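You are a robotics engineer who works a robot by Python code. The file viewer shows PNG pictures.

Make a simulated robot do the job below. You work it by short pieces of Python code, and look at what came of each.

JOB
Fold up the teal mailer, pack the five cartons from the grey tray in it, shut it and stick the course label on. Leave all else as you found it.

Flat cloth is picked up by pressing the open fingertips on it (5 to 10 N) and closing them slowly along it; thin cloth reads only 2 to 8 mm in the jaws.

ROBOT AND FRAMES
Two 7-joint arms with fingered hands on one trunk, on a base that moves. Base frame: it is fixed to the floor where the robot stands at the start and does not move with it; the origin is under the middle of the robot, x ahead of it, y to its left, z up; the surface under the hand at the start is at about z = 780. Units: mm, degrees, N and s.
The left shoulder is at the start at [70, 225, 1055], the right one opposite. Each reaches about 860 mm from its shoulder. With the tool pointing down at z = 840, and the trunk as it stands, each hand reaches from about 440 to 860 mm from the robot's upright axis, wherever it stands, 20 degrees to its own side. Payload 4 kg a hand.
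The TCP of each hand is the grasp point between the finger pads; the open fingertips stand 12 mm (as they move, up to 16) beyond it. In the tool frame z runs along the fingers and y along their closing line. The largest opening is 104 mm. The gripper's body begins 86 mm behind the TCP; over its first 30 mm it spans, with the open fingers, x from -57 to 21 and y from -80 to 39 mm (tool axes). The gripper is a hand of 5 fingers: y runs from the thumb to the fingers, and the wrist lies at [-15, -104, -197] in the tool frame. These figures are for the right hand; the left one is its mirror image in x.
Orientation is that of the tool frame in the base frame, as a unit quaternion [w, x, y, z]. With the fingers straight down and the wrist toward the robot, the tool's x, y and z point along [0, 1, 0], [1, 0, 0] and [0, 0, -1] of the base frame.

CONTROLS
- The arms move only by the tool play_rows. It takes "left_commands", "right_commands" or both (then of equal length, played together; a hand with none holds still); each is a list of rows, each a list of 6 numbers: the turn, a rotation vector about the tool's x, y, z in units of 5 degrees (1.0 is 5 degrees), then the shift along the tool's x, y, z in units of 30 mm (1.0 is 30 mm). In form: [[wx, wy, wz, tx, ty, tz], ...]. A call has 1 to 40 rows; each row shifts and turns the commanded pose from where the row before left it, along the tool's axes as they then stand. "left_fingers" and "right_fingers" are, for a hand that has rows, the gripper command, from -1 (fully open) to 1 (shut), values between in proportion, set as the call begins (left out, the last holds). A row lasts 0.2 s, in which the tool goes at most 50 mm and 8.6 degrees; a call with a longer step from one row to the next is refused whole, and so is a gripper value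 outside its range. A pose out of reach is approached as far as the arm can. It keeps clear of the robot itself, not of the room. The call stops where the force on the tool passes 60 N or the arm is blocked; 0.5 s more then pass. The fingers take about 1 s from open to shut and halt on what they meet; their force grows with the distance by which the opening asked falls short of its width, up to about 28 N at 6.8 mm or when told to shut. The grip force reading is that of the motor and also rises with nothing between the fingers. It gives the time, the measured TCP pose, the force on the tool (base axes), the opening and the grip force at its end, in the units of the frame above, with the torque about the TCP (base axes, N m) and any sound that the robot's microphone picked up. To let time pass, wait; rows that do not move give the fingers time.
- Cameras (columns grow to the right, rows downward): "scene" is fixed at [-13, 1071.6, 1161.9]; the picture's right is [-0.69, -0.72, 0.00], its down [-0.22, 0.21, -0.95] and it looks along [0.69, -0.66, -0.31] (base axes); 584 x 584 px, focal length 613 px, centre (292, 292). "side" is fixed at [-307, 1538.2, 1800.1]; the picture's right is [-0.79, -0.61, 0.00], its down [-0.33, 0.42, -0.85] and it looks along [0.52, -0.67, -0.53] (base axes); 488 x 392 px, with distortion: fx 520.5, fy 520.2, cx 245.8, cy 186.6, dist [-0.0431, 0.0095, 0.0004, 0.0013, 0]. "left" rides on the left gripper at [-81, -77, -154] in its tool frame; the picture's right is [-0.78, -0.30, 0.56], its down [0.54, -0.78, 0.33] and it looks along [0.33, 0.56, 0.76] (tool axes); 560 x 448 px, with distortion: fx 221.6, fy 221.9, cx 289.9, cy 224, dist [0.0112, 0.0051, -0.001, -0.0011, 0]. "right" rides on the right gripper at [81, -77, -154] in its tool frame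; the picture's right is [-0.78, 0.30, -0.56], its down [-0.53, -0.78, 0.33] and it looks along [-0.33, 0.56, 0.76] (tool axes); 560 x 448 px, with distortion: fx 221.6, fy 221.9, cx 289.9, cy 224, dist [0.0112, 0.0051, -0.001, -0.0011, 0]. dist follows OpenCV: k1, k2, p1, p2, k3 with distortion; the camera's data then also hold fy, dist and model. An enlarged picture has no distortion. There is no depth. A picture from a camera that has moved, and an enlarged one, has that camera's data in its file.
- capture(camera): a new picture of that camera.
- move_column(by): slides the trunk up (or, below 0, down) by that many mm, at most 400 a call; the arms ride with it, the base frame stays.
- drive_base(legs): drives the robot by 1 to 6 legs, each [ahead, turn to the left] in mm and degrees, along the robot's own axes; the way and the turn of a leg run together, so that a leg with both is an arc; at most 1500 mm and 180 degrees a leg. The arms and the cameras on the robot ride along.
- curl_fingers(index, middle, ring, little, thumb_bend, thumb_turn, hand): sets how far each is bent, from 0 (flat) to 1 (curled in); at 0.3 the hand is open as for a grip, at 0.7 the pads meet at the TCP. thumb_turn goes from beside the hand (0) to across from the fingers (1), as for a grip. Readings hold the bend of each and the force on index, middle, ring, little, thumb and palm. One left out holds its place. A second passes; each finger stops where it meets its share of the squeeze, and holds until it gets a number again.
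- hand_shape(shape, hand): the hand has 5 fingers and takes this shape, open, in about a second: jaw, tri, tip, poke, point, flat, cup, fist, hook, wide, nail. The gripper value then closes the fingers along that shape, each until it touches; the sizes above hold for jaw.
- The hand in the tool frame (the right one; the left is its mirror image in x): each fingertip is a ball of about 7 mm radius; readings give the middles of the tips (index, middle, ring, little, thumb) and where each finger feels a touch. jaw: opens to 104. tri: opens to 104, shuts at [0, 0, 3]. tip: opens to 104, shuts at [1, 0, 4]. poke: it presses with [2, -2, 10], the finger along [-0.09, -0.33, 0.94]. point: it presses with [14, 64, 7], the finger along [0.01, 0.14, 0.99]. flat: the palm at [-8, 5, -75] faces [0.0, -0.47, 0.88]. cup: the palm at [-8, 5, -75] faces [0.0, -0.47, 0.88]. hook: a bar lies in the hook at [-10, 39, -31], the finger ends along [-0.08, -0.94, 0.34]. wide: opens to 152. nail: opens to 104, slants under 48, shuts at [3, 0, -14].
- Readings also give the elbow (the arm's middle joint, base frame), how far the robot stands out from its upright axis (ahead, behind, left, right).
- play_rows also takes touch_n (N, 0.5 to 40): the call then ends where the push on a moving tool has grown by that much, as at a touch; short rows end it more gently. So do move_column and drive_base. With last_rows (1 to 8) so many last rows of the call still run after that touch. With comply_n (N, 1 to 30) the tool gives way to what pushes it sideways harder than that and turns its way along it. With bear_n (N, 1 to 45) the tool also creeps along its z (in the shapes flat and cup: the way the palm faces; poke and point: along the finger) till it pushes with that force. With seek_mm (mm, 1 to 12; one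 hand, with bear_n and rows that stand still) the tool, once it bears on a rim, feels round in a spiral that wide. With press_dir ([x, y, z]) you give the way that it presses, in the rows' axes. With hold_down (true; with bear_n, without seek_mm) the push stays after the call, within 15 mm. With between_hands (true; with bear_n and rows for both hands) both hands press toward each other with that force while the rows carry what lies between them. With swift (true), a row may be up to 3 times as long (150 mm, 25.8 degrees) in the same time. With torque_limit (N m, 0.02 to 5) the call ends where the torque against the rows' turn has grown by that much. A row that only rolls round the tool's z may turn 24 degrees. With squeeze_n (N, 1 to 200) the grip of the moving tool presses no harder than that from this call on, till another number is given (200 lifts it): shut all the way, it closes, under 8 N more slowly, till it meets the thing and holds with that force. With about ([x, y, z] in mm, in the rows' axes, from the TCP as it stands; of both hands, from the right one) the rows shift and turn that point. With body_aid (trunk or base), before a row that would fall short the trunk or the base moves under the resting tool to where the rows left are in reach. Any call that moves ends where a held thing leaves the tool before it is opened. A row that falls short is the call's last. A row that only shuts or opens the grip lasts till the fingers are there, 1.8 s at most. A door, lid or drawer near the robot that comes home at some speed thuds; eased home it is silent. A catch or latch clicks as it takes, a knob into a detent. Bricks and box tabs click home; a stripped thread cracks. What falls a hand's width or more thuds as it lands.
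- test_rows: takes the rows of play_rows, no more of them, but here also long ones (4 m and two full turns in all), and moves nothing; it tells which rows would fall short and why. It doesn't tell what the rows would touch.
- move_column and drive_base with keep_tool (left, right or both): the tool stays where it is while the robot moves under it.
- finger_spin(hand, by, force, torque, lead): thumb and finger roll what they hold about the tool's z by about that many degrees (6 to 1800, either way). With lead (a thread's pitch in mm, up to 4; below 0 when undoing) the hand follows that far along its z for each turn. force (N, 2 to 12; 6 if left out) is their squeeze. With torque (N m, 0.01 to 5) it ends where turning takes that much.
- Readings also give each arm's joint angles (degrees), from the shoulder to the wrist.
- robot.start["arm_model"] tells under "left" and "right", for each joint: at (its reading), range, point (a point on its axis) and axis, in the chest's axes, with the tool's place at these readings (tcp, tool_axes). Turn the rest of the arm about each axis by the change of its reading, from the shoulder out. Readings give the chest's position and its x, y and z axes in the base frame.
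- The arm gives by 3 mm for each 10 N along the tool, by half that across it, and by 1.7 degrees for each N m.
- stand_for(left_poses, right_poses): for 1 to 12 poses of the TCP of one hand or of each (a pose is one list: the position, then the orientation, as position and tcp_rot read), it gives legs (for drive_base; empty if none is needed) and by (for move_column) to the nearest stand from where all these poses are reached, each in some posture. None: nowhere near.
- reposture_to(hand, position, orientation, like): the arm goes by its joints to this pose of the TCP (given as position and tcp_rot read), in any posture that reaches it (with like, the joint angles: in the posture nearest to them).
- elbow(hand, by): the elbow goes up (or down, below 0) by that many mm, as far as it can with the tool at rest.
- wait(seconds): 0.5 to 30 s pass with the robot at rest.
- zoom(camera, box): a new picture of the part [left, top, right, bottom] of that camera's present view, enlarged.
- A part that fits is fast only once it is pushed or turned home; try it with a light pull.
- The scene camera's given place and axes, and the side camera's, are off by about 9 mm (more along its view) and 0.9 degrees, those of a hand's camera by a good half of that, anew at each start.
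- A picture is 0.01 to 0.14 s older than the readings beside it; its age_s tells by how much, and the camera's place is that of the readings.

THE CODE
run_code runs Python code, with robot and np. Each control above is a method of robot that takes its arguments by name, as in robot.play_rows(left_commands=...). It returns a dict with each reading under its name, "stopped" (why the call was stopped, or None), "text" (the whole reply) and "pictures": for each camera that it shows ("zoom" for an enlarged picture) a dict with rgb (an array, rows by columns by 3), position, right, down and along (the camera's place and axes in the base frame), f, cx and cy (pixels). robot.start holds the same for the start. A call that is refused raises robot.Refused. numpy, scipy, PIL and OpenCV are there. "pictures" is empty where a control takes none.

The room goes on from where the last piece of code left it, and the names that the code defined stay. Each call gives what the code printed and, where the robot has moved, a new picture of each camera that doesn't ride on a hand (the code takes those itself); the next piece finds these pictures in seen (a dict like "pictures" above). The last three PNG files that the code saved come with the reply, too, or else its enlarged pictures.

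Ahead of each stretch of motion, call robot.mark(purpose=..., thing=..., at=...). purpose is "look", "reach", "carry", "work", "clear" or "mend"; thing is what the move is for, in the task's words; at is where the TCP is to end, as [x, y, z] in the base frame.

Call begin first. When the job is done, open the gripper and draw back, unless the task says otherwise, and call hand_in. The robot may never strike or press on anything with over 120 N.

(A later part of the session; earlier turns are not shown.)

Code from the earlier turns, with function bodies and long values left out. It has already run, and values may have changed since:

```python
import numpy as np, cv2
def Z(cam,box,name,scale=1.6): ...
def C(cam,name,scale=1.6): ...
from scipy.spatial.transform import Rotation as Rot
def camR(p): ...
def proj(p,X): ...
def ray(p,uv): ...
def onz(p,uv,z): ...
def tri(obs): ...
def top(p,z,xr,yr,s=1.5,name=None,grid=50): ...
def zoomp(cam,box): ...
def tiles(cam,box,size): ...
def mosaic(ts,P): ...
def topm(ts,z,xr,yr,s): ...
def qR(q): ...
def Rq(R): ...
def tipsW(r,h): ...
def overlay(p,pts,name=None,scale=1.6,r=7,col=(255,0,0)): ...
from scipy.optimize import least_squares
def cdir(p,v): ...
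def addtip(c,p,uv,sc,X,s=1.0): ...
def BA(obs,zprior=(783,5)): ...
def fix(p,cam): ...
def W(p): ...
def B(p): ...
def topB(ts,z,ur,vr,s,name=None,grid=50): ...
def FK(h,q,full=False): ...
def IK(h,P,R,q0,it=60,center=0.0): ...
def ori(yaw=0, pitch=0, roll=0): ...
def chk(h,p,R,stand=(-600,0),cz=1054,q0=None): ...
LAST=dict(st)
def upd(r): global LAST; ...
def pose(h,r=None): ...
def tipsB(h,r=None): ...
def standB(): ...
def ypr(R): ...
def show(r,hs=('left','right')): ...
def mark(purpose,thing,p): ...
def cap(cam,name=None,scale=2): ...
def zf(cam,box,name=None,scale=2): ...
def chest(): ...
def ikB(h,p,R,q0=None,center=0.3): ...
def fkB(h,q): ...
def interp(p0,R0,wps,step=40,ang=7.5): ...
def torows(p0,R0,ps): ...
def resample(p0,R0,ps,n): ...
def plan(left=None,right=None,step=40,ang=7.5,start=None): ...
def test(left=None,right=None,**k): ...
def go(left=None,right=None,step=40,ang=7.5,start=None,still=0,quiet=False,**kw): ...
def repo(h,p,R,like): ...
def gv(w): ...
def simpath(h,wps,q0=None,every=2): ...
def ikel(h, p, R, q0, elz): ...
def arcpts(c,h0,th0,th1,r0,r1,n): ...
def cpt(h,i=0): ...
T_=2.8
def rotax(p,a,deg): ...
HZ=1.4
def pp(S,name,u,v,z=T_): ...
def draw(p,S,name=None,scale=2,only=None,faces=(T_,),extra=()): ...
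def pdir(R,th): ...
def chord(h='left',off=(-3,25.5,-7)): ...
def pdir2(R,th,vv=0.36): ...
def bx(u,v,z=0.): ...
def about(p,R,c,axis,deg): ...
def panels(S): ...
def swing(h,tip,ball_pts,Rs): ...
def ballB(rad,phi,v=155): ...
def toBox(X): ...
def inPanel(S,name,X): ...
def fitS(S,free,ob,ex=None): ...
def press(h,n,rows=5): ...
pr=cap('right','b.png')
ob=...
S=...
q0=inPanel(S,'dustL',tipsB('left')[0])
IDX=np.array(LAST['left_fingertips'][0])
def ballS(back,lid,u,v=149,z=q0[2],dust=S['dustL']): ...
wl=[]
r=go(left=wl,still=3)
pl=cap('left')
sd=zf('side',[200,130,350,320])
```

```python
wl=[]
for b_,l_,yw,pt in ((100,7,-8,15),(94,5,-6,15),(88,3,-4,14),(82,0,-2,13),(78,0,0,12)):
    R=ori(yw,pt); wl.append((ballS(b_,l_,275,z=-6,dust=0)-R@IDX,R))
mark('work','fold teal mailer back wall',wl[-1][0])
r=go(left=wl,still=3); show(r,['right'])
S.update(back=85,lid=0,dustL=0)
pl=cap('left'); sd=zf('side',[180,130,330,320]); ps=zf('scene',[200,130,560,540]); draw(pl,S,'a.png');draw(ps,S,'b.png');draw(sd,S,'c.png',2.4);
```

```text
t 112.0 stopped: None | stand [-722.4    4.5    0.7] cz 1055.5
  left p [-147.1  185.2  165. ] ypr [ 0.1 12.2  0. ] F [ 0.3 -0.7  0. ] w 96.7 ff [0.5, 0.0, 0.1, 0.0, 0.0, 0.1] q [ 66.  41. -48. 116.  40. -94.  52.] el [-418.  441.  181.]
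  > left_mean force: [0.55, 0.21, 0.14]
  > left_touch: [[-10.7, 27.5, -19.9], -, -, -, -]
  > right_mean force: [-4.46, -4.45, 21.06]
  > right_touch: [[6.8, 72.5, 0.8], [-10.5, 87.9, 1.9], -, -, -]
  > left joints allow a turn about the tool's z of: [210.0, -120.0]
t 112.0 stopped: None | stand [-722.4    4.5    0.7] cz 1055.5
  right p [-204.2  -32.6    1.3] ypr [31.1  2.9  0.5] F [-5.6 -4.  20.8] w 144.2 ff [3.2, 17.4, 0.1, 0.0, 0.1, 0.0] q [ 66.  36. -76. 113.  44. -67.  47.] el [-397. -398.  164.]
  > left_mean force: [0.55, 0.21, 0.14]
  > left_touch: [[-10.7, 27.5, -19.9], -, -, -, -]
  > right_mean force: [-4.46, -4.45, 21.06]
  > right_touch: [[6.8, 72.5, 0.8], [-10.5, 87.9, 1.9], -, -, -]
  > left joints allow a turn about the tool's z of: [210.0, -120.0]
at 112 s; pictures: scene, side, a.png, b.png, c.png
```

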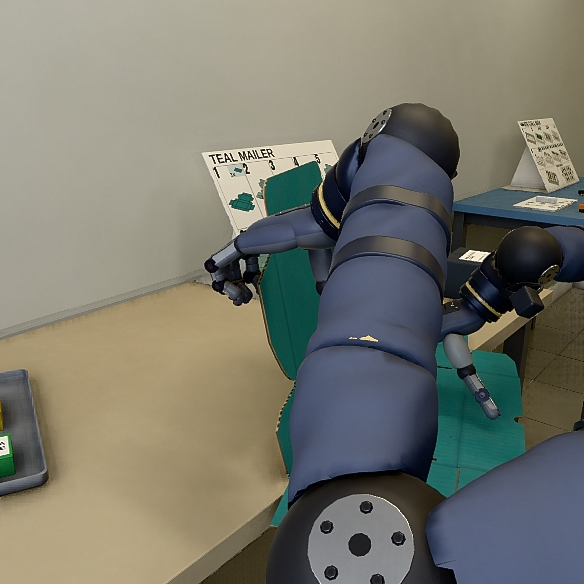

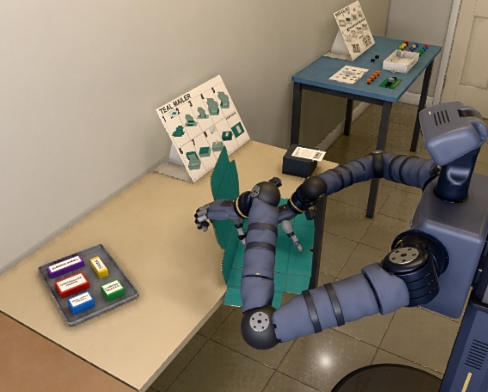

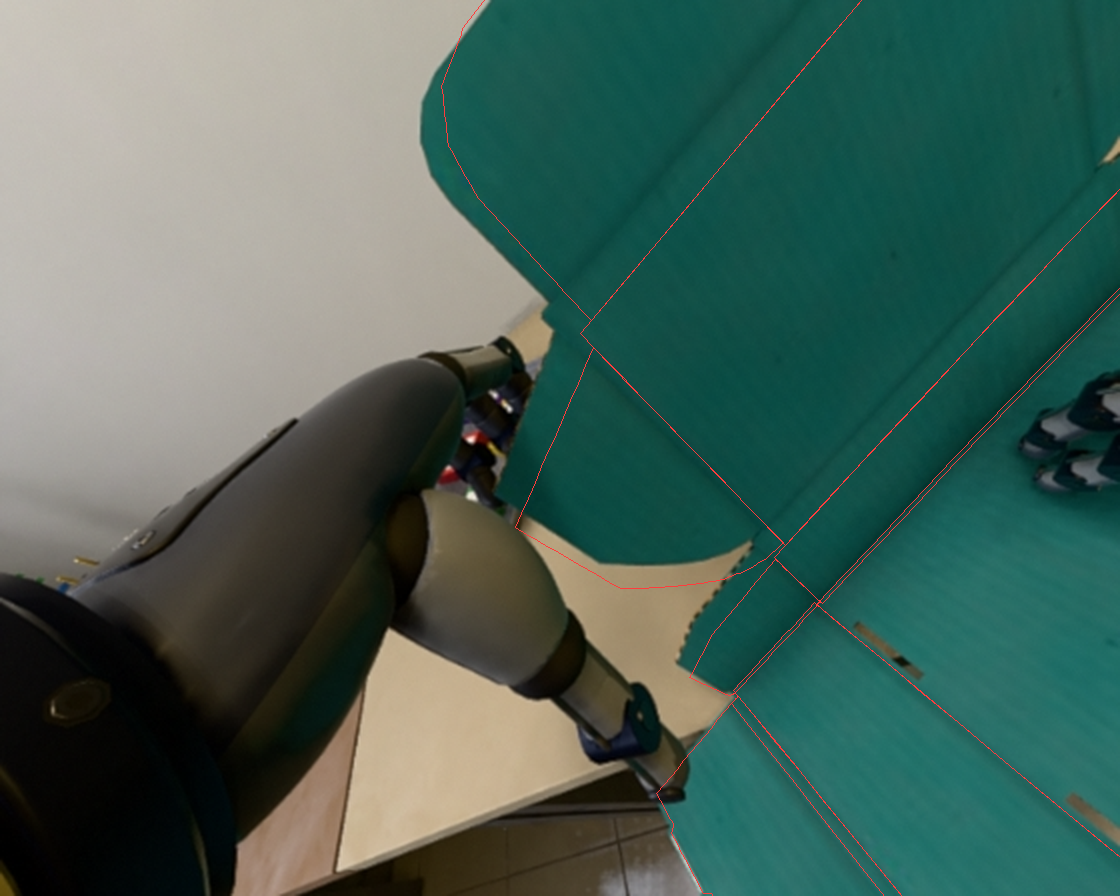

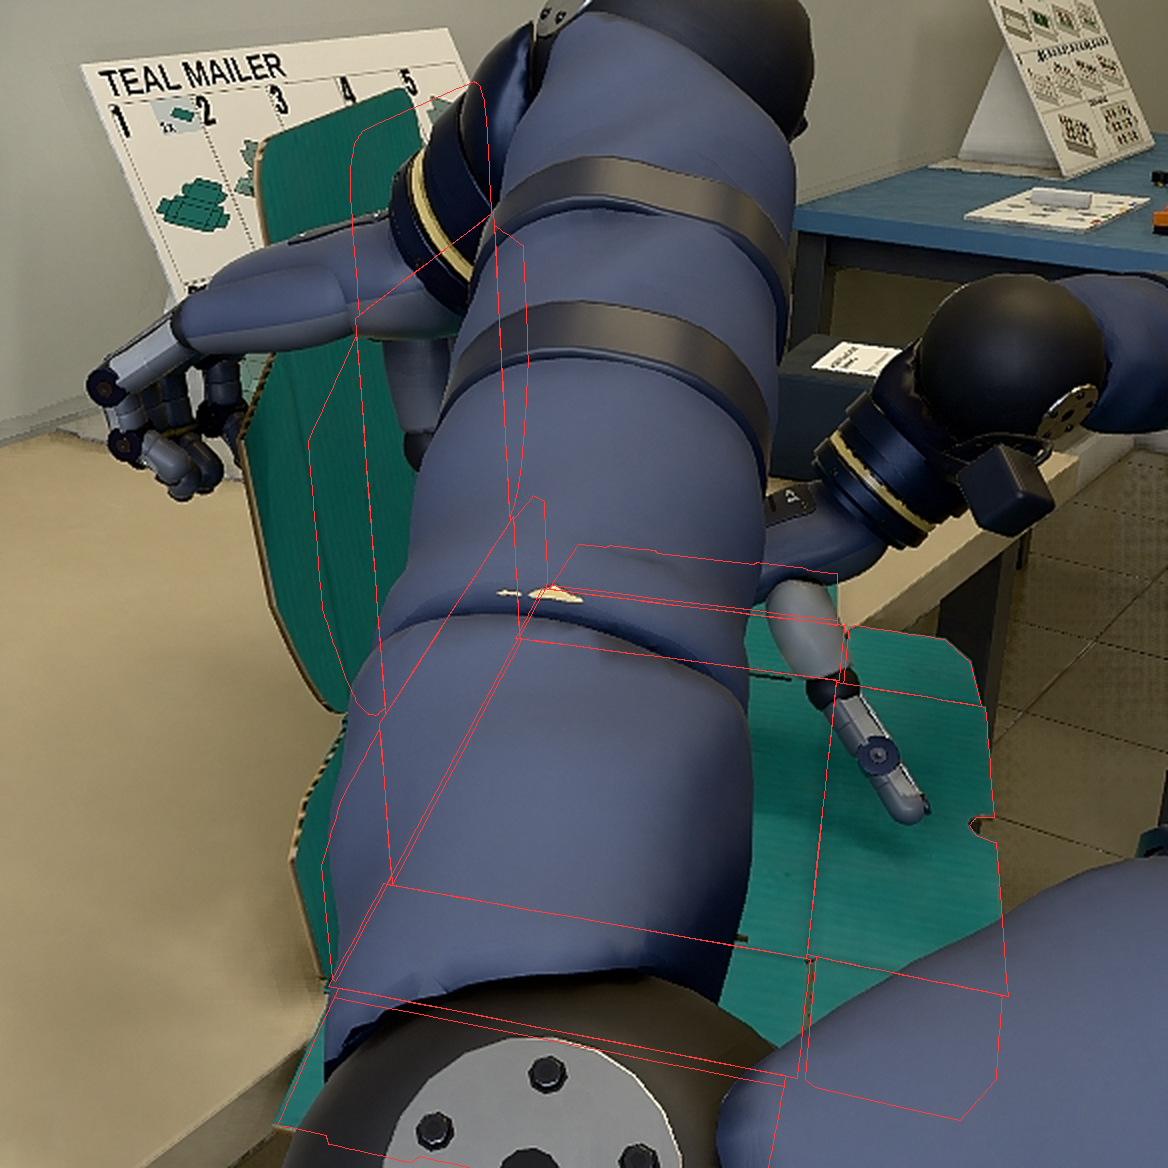

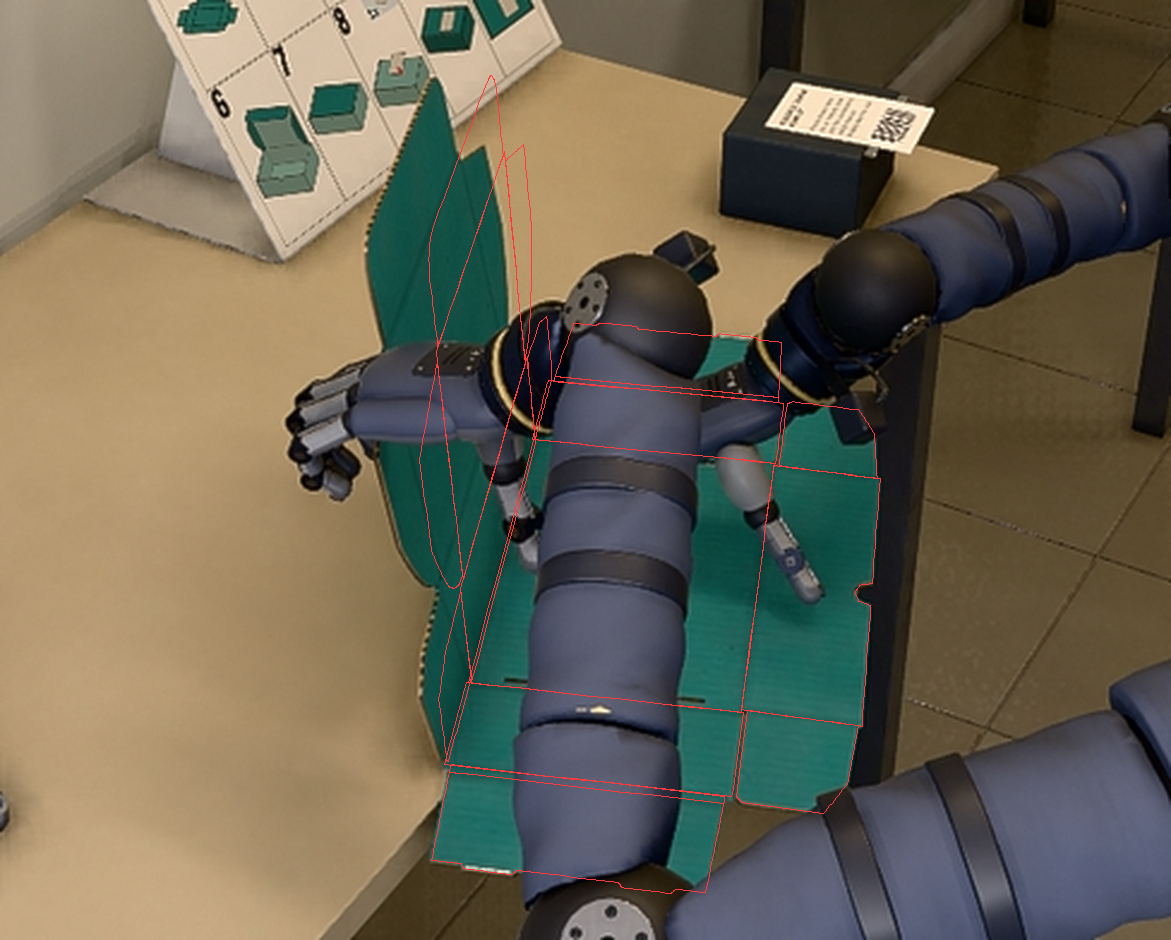

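```python
S=fitS({**S,'back':75,'lid':4},['back','lid'],[(pl,2,(541,315),'lid',311.5,114.5),(pl,2,(677,662),'beL',134.2,200),(pl,2,(601,562),'dustL',222,176.5),(ps,2,(244,436),'dustL',283,176.5),(ps,2,(294,859),'beL',134.2,200),(sd,2.4,(484,146),'dustR',283,-176.5)])
wl=[]
for b_,l_,yw,pt in ((72,0,0,11),(66,0,1,9),(60,0,2,7),(54,0,3,5)):
    R=ori(yw,pt); wl.append((ballS(b_,l_,275,z=-6,dust=0)-R@IDX,R))
r=go(left=wl,still=3)
S.update(back=55,lid=0,dustL=0)
pl=cap('left'); sd=zf('side',[160,130,330,320]); ps=zf('scene',[130,150,530,550]); draw(pl,S,'a.png');draw(ps,S,'b.png');draw(sd,S,'c.png',2.4);
```

```text
{'back': 74.32, 'lid': 5.11} res [4.4 1.4 0.8 3.9 2.  0.9] []
t 113.9 stopped: None | stand [-722.4    4.5    0.7] cz 1055.6
  left p [-84.5 212.  135.8] ypr [ 2.8  4.9 -0.2] F [-0.4  0.1 -0.2] w 96.5 ff [0.2, 0.0, 0.1, 0.0, 0.1, 0.1] q [ 67.  36. -49.  97.  42. -89.  44.] el [-399.  420.  182.]
  > left_mean force: [0.41, -0.1, -0.2]
  > right_mean force: [-4.63, -4.1, 21.71]
  > right_touch: [[7.3, 71.7, 0.9], [-9.9, 88.3, 1.6], [-29.6, 72.6, 1.2], -, -]
  > left joints allow a turn about the tool's z of: [130.0, -130.0]
at 114 s; pictures: scene, side, a.png, b.png, c.png
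```

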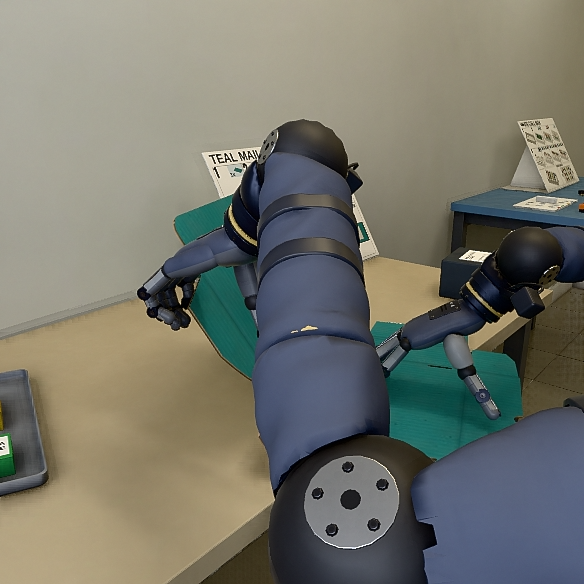

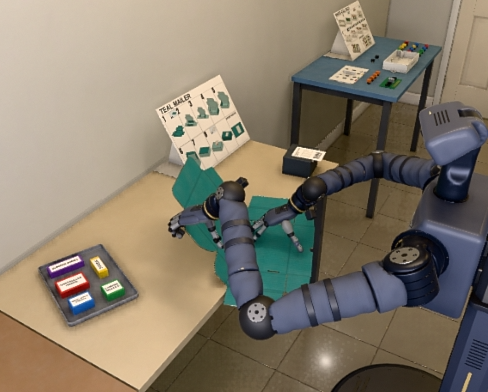

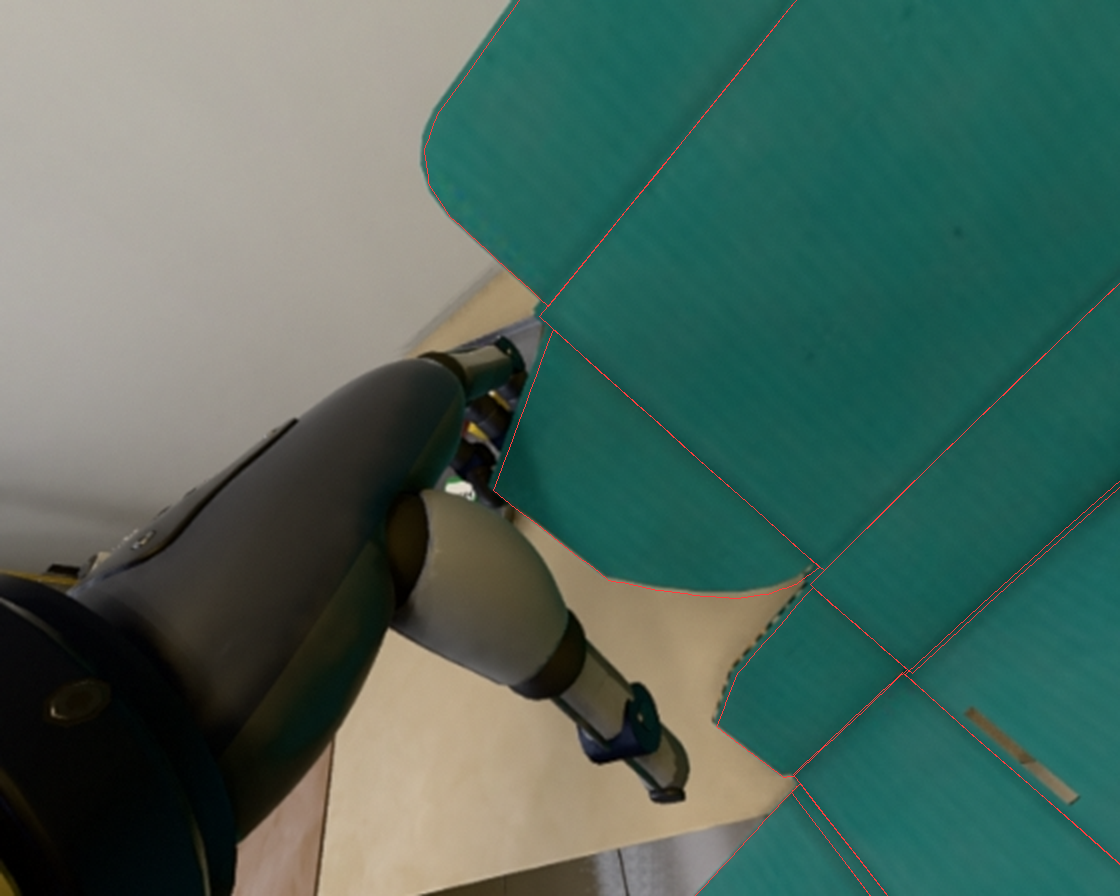

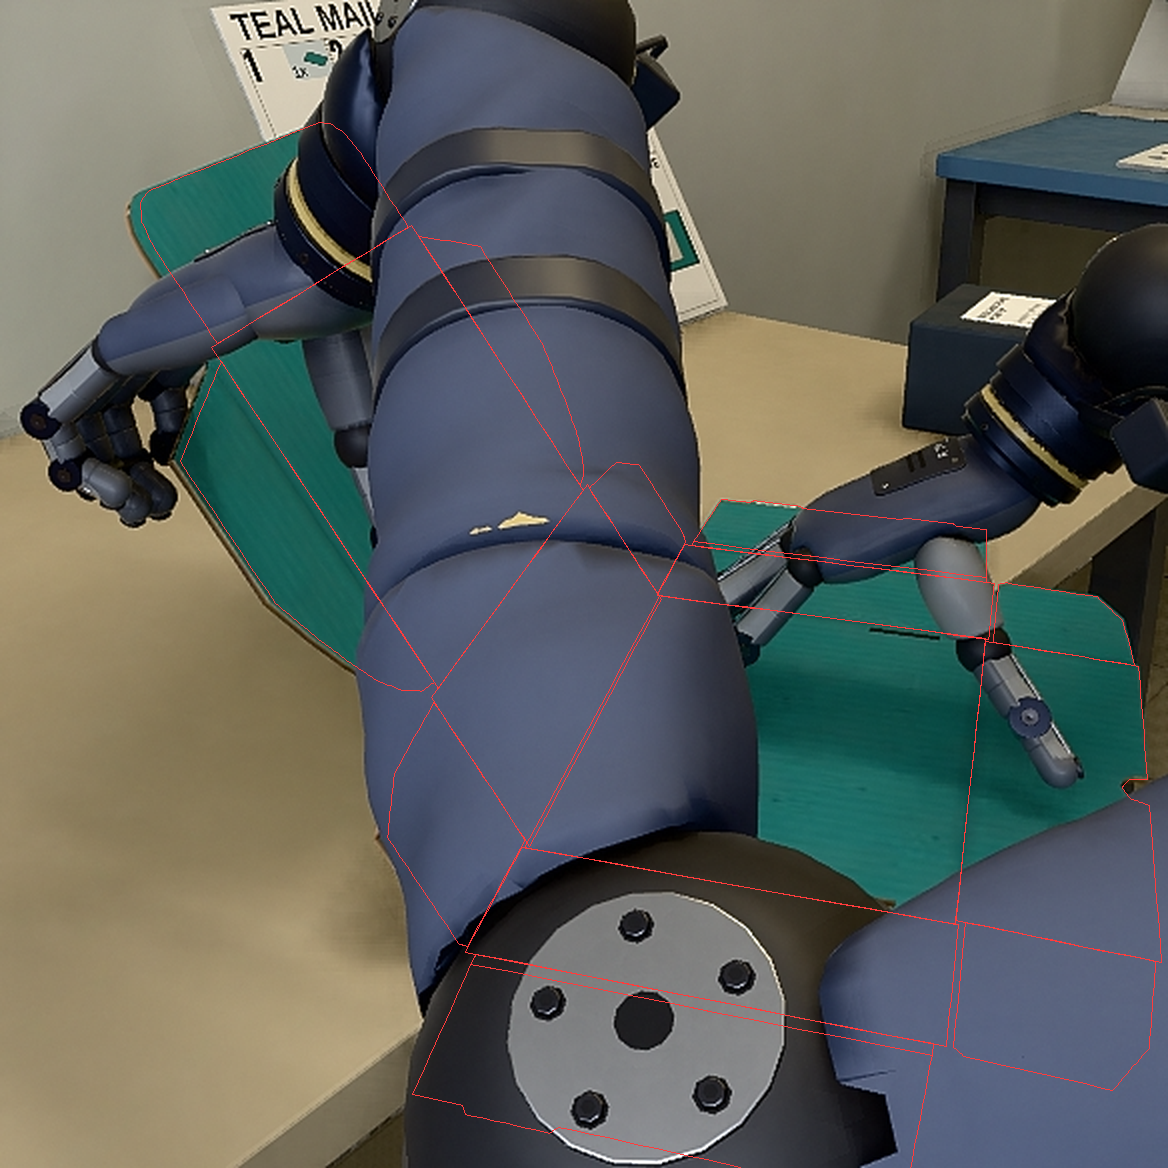

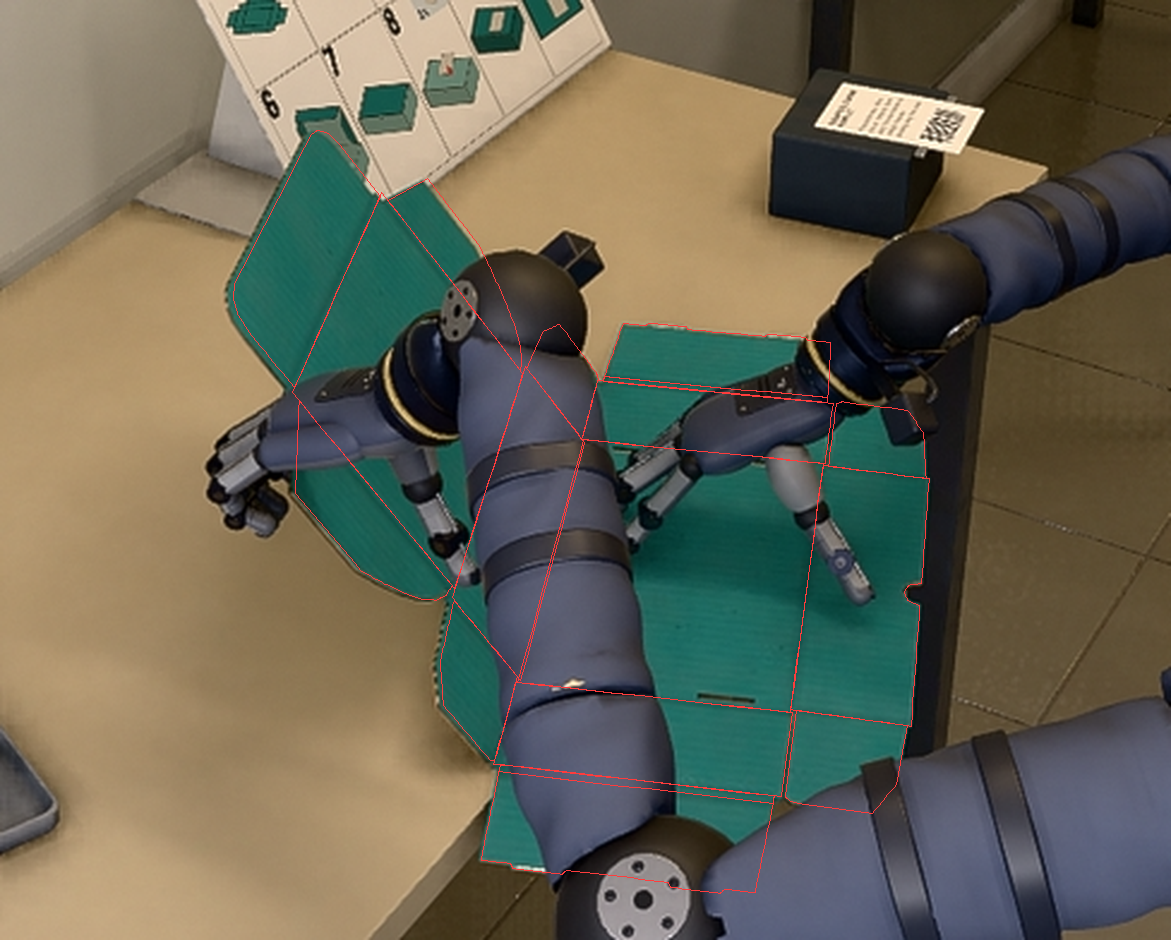

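```python
S.update(back=47,lid=0,dustL=0,front=0)
TLh=np.array(LAST['left_fingertips']); TRh=np.array([[8.1,72.3,-4.5],[-11.2,79.8,-1.2],[-29.4,74.8,-5.3]]); print(TLh)
def boxM(s): return panels({k:s.get(k,0) for k in('u','v','yaw')})['base'][0]
def inB(s,p,R):
    M=boxM(s); return M[:3,:3]@np.array(p,float)+M[:3,3],M[:3,:3]@R
def wall_u(z,rad,ang=47):
    a=np.radians(ang); return 81.3+((z-HZ)*np.cos(a)-rad-1.4)/np.sin(a)
def pushL(s,gap=0,dz=0):
    R=ori(14,4); tip=np.array([wall_u(15,8.3)-gap,186,15+dz]); return inB(s,tip-R@TLh[4],R)
def pushR(s,gap=0):
    R=ori(31-s['yaw'],-2); T=TRh@R.T; z=13.5-T[1,2]; u=min(wall_u(z+t[2],7)-t[0] for t in T)-gap
    return inB(s,[u,-45-T[1,1],z],R)
pl_,Rl_=pose('left'); p,R=pose('right')
hi=pushL(S,12,0); print(hi[0],hi[0]+TLh@hi[1].T)
vb=boxM(S)[:3,1]; ub=boxM(S)[:3,0]
wl=[(pl_+vb*25+ub*3,ori(10,4),15),(pl_+vb*52+ub*0+[0,0,-12],ori(24,4),20),(hi[0]+[0,0,55]+vb*6,hi[1],25),(hi[0],hi[1],20)]
Sg={'u':-138,'v':0,'yaw':0}
ss=[{k:S[k]+(Sg[k]-S[k])*t for k in Sg} for t in np.linspace(0,1,9)]
test(left=wl+[pushL(s) for s in ss]); test(right=[pushR(s) for s in ss])
```

```text
[[ -8.1  33.6 -16.2]
 [ 10.5  37.1 -10.7]
 [ 27.7  31.2 -14.5]
 [ 46.6  21.1 -31.4]
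 [ -2.2 -77.3  -7.3]]
[-125.2  237.1   13.1] [[ -94.2  249.3   31.6]
 [-101.8  266.7   26.4]
 [-116.8  277.1   29.8]
 [-136.9  286.    45.9]
 [-187.1  190.2   15. ]]
rows 19 every row is in reach
left fingertips at the last pose, as now bent (base frame): [[620.0, 729.0, 810.0], [617.0, 748.0, 805.0], [605.0, 762.0, 809.0], [588.0, 776.0, 824.0], [515.0, 695.0, 793.0]]
rows 10 every row is in reach
right fingertips at the last pose, as now bent (base frame): [[527.0, 474.0, 773.0], [545.0, 469.0, 771.0], [551.0, 446.0, 774.0], [555.0, 428.0, 794.0], [379.0, 426.0, 810.0]]
at 114 s; pictures: scene, side
```

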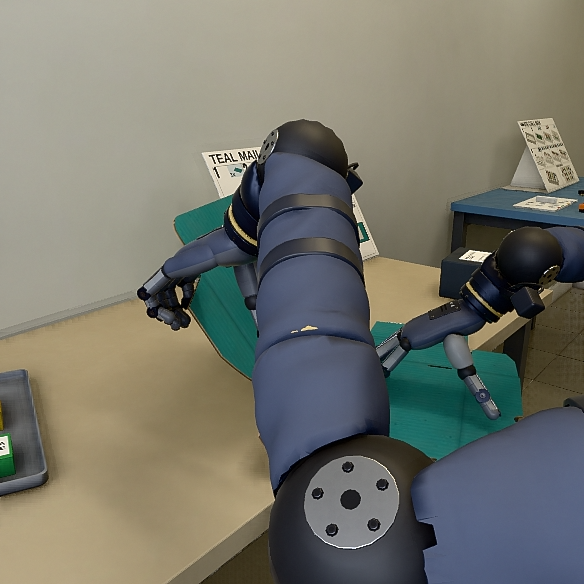

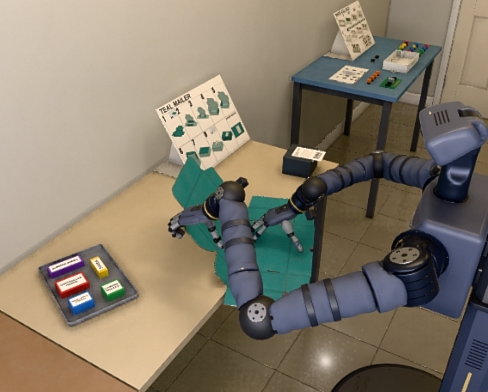

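```python
import re,ast
def cmd(h):
    t=robot.test_rows(**{h+'_commands':[[0]*6]})['text']
    X=B(np.array(ast.literal_eval(re.search(h+r' fingertips at the last pose.*?: (\[\[.*\]\])',t).group(1))))
    T=np.array(LAST[h+'_fingertips']); p,R=pose(h)
    def f(x): return np.r_[(p+x[:3]+T@(Rot.from_rotvec(x[3:]).as_matrix()@R).T-X).ravel(),x[3:]*12]
    x=least_squares(f,np.zeros(6)).x
    return p+x[:3],Rot.from_rotvec(x[3:]).as_matrix()@R
for h in ('left','right'):
    c=cmd(h); print(h,c[0]-pose(h)[0],ypr(c[1]),ypr(pose(h)[1]))
mark('mend','teal mailer back wall',hi[0])
r=go(left=wl); show(r,['right']); print(tipsB('left')[4])
pl=cap('left'); ps=zf('scene',[100,180,480,560]); draw(pl,S,'a.png');draw(ps,S,'b.png');
```

```text
left [ 1.1 -0.3 -0.8] [ 3.   5.  -0.1] [ 2.8  4.9 -0.2]
right [ -0.5  -2.7 -14.2] [31.9 -1.7 -0.4] [31.3  3.   0.7]
t 116.4 stopped: None | stand [-722.4    4.5    0.7] cz 1053.5
  left p [-122.8  235.5   11.8] ypr [35.4  4.   0. ] F [-0.   0.5  0.3] w 96.4 ff [0.1, 0.0, 0.1, 0.0, 0.1, 0.0] q [  56.   35.  -57.  101.   23. -101.   79.] el [-422.  410.  128.]
  > right_touch: [-, [-9.2, 88.9, 0.8], [-28.0, 71.9, 0.3], -, -]
  > left joints allow a turn about the tool's z of: [230.0, -100.0]
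t 116.4 stopped: None | stand [-722.4    4.5    0.7] cz 1053.5
  right p [-202.4  -34.3   -1. ] ypr [31.3  3.2  0.3] F [-6.7 -3.9 22.1] w 148.2 ff [0.2, 19.4, 1.6, 0.1, 0.0, 0.0] q [ 65.  36. -76. 113.  44. -66.  47.] el [-399. -396.  164.]
  > right_touch: [-, [-9.2, 88.9, 0.8], [-28.0, 71.9, 0.3], -, -]
  > left joints allow a turn about the tool's z of: [230.0, -100.0]
[-184.8  188.7   13.7]
at 116 s; pictures: scene, side, a.png, b.png
```

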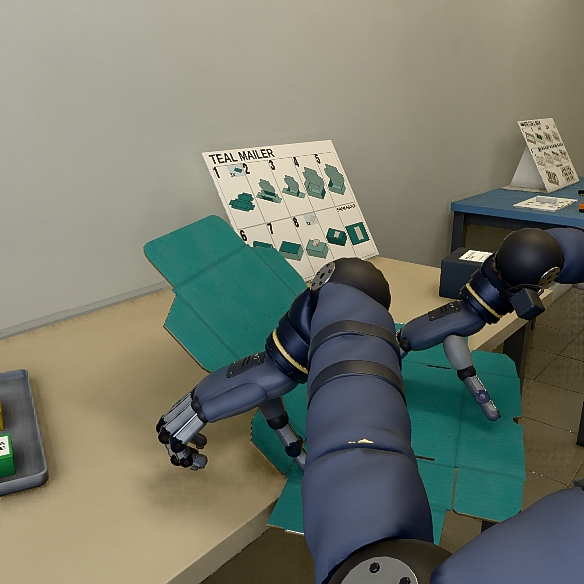

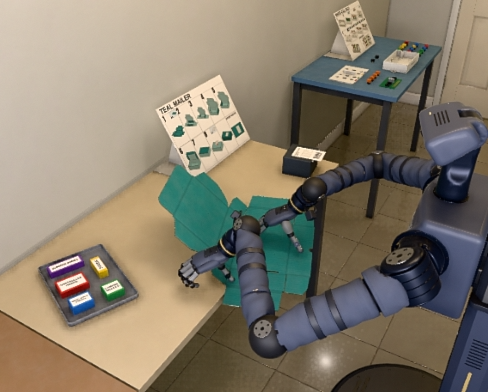

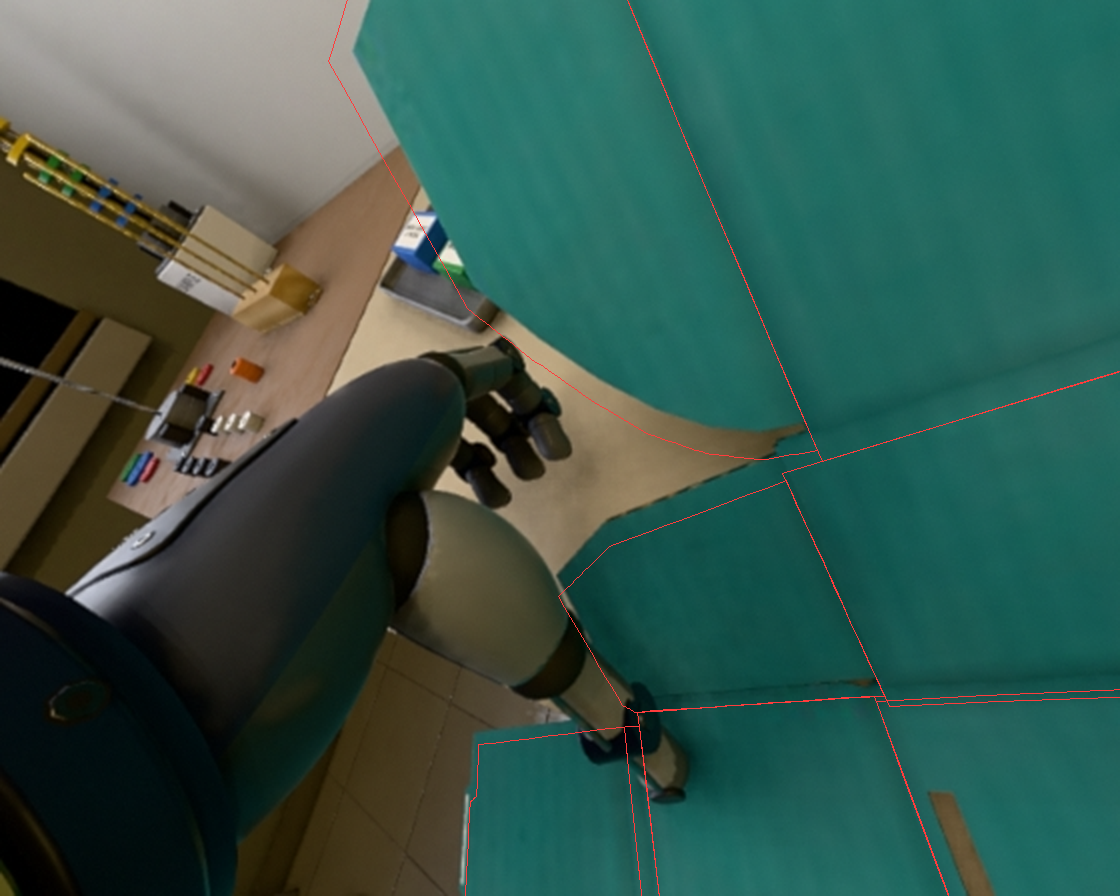

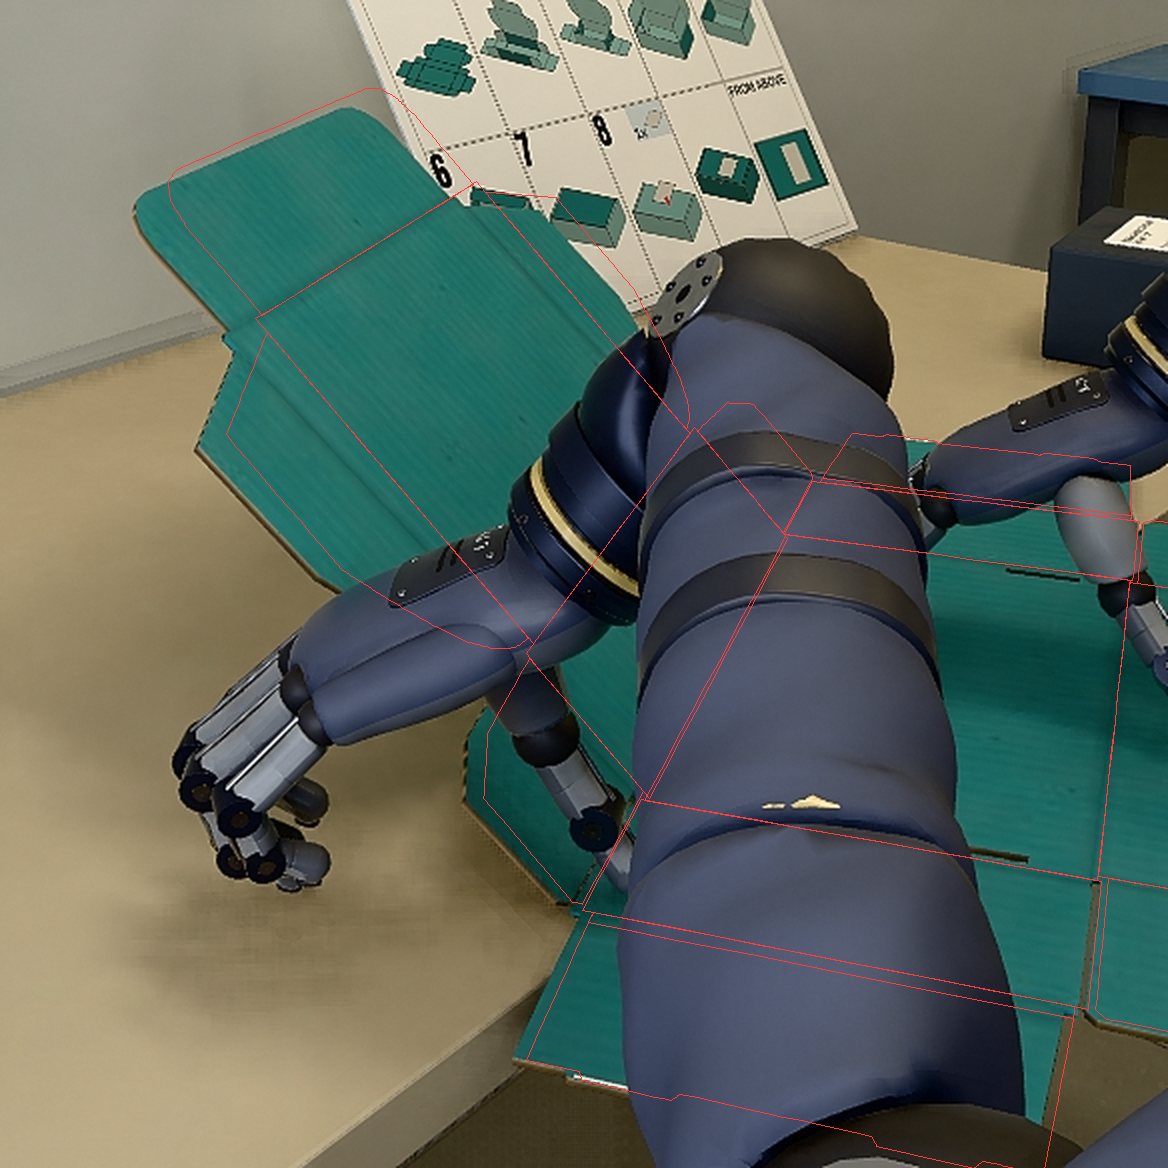

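```python
pL=cap('left'); pR=cap('right'); pS=cap('scene'); pD=cap('side')
S['back']=43
draw(pL,S,'a.png',2); draw(pR,S,'b.png',2); draw(pD,S,'c.png',2.4)
print(LAST['left_fingertips'],LAST['right_fingertips'])
```

```text
[[-8.1, 33.6, -16.2], [10.5, 37.1, -10.7], [27.7, 31.2, -14.5], [46.6, 21.1, -31.4], [-2.2, -77.3, -7.3]] [[8.6, 76.8, -6.7], [-7.6, 84.8, -3.4], [-28.0, 72.2, -6.3], [-46.7, 63.3, -24.1], [61.7, -75.4, -25.0]]
at 116 s; pictures: a.png, b.png, c.png
```

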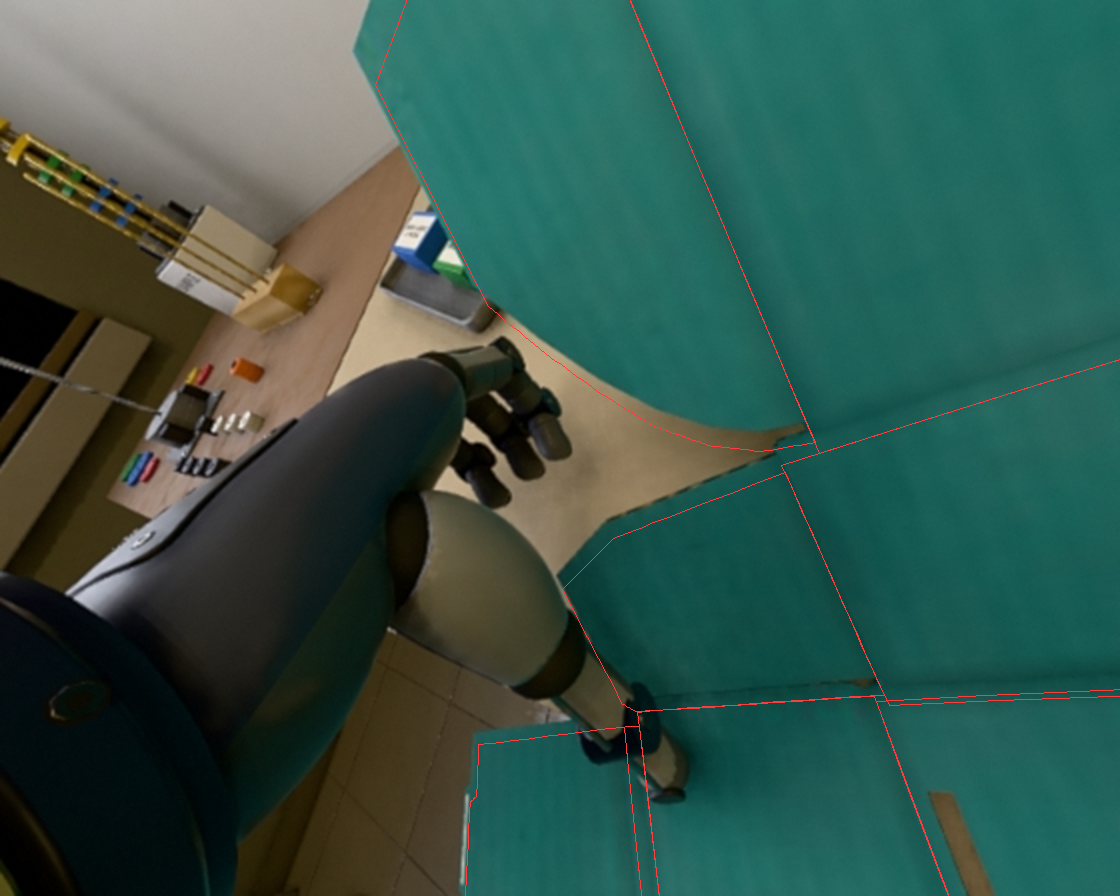

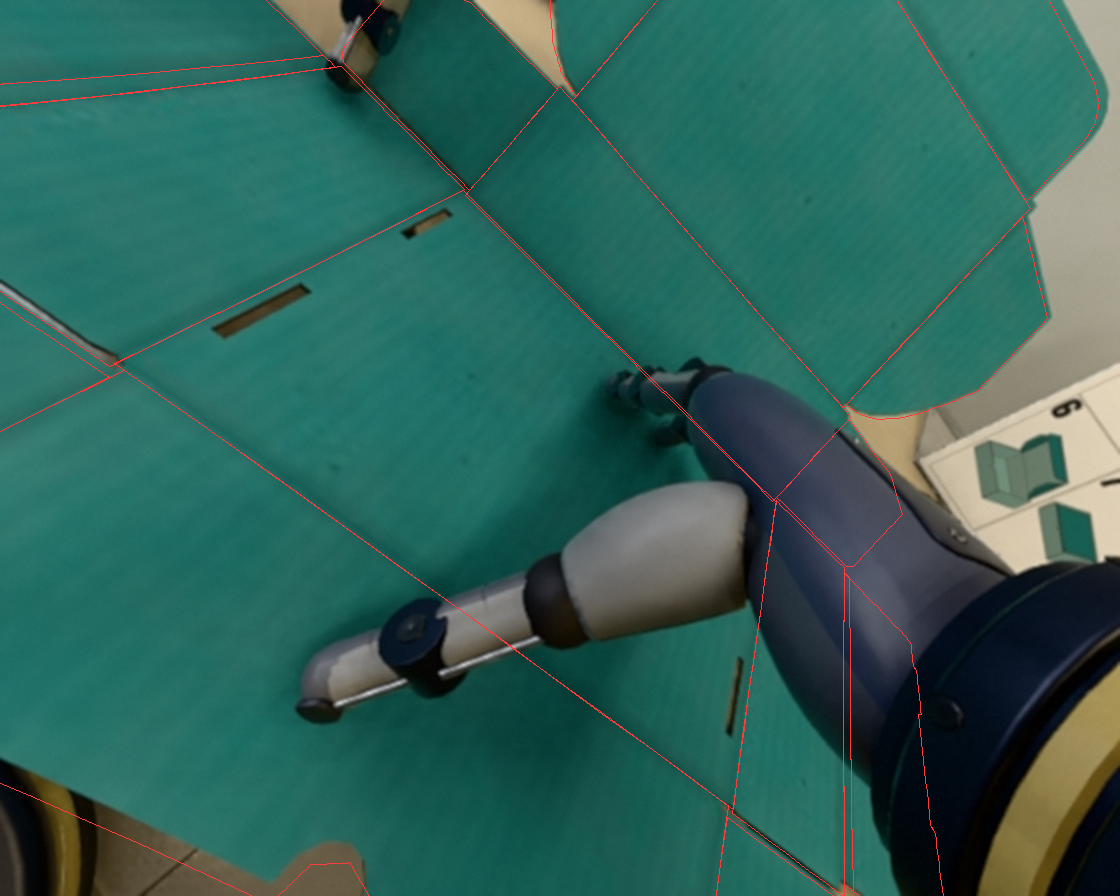

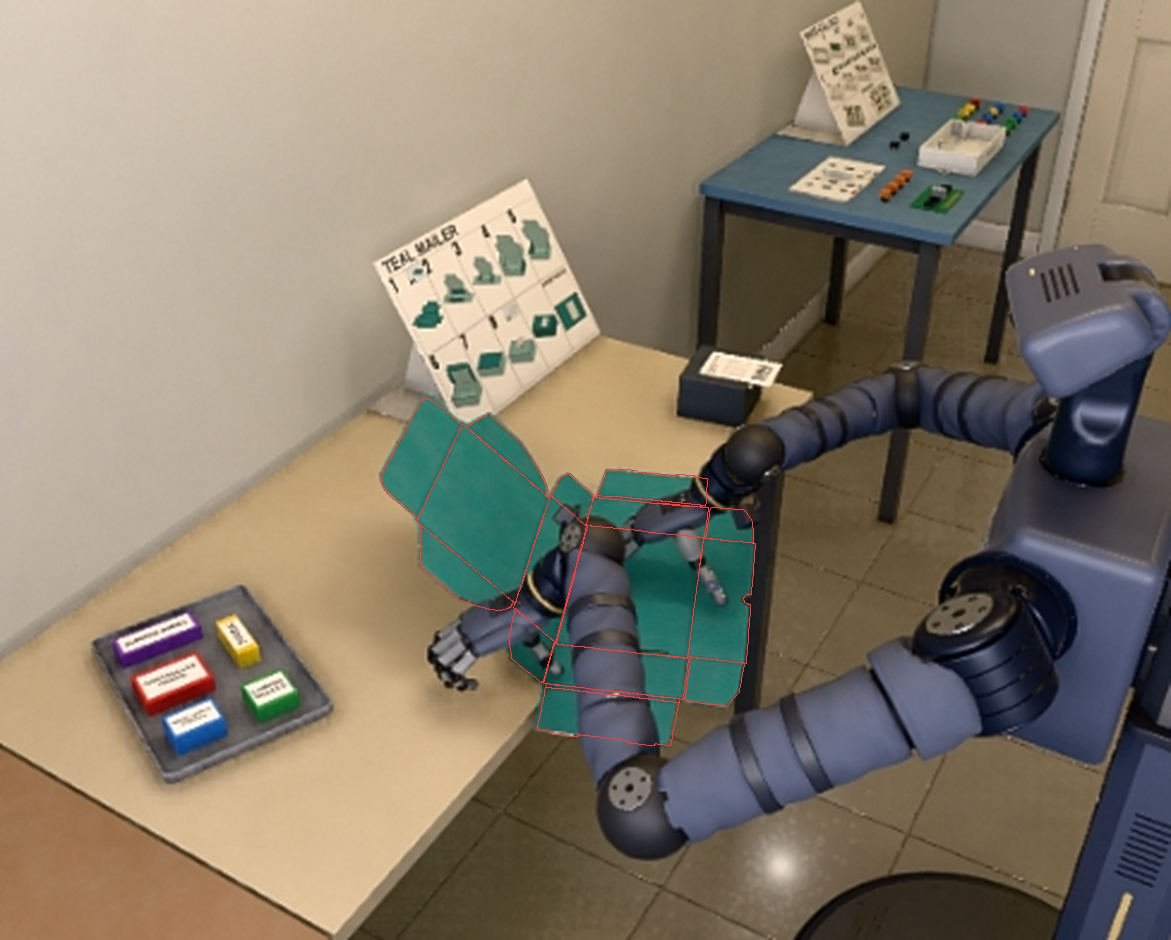

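```python
z1=zf('side',[150,70,255,180],'a.png',2.4)
z2=zf('scene',[0,0,584,584],'b.png',1.5)
for s in ss: print({k:round(float(v),1) for k,v in s.items()}, pushL(s)[0].round(1), ypr(pushL(s)[1]).round(1), pushR(s)[0].round(1), ypr(pushR(s)[1]).round(1))
print(pose('left'),pose('right'),cmd('right')); print(TRh,TLh,HZ,T_)
print(np.array([toBox(x) for x in tipsB('right')]).round(1)); print(np.array([toBox(x) for x in tipsB('left')]).round(1))
```

```text
{'u': -182.9, 'v': -8.0, 'yaw': 21.5} [-114.1  241.5   13.1] [35.5  4.  -0. ] [-165.1  -51.7   15.1] [31. -2.  0.]
{'u': -177.3, 'v': -7.0, 'yaw': 18.8} [-96.8 239.   13.1] [32.8  4.   0. ] [-160.1  -55.    15.1] [31. -2.  0.]
{'u': -171.7, 'v': -6.0, 'yaw': 16.1} [-79.8 235.9  13.1] [30.1  4.   0. ] [-155.4  -58.2   15.1] [31. -2.  0.]
{'u': -166.0, 'v': -5.0, 'yaw': 13.4} [-62.9 232.4  13.1] [27.4  4.   0. ] [-150.9  -61.4   15.1] [31. -2.  0.]
{'u': -160.4, 'v': -4.0, 'yaw': 10.8} [-46.3 228.3  13.1] [24.8  4.  -0. ] [-146.5  -64.6   15.1] [31. -2.  0.]
{'u': -154.8, 'v': -3.0, 'yaw': 8.1} [-29.9 223.7  13.1] [22.1  4.   0. ] [-142.4  -67.7   15.1] [31. -2.  0.]
{'u': -149.2, 'v': -2.0, 'yaw': 5.4} [-13.8 218.6  13.1] [19.4  4.   0. ] [-138.4  -70.7   15.1] [31. -2.  0.]
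{'u': -143.6, 'v': -1.0, 'yaw': 2.7} [  2.  213.   13.1] [16.7  4.   0. ] [-135.   -73.7   15.1] [31. -2.  0.]
{'u': -138.0, 'v': 0.0, 'yaw': 0.0} [ 17.5 206.9  13.1] [14.  4.  0.] [-132.3  -76.5   15.1] [31. -2.  0.]
(array([-122.8,  235.5,   11.8]), array([[-0.6,  0.8,  0.1],
       [ 0.8,  0.6,  0. ],
       [ 0. ,  0.1, -1. ]])) (array([-202.4,  -34.3,   -1. ]), array([[-0.5,  0.9,  0. ],
       [ 0.9,  0.5,  0. ],
       [ 0. ,  0.1, -1. ]])) (array([-203.9,  -34.7,  -15.1]), array([[-0.5,  0.9, -0. ],
       [ 0.9,  0.5,  0. ],
       [ 0. , -0. , -1. ]]))
[[  8.1  72.3  -4.5]
 [-11.2  79.8  -1.2]
 [-29.4  74.8  -5.3]] [[ -8.1  33.6 -16.2]
 [ 10.5  37.1 -10.7]
 [ 27.7  31.2 -14.5]
 [ 46.6  21.1 -31.4]
 [ -2.2 -77.3  -7.3]] 1.4 2.8
[[  45.9    4.1   10. ]
 [  56.7  -10.4    7.1]
 [  47.7  -32.7    9.2]
 [  41.1  -52.9   26.4]
 [-113.9   30.3   20.1]]
[[178.6 204.5  30.3]
 [177.9 223.5  25.1]
 [167.7 238.7  28.4]
 [152.3 254.3  44.6]
 [ 70.4 183.7  13.7]]
at 116 s; pictures: scene, side, a.png, b.png
```

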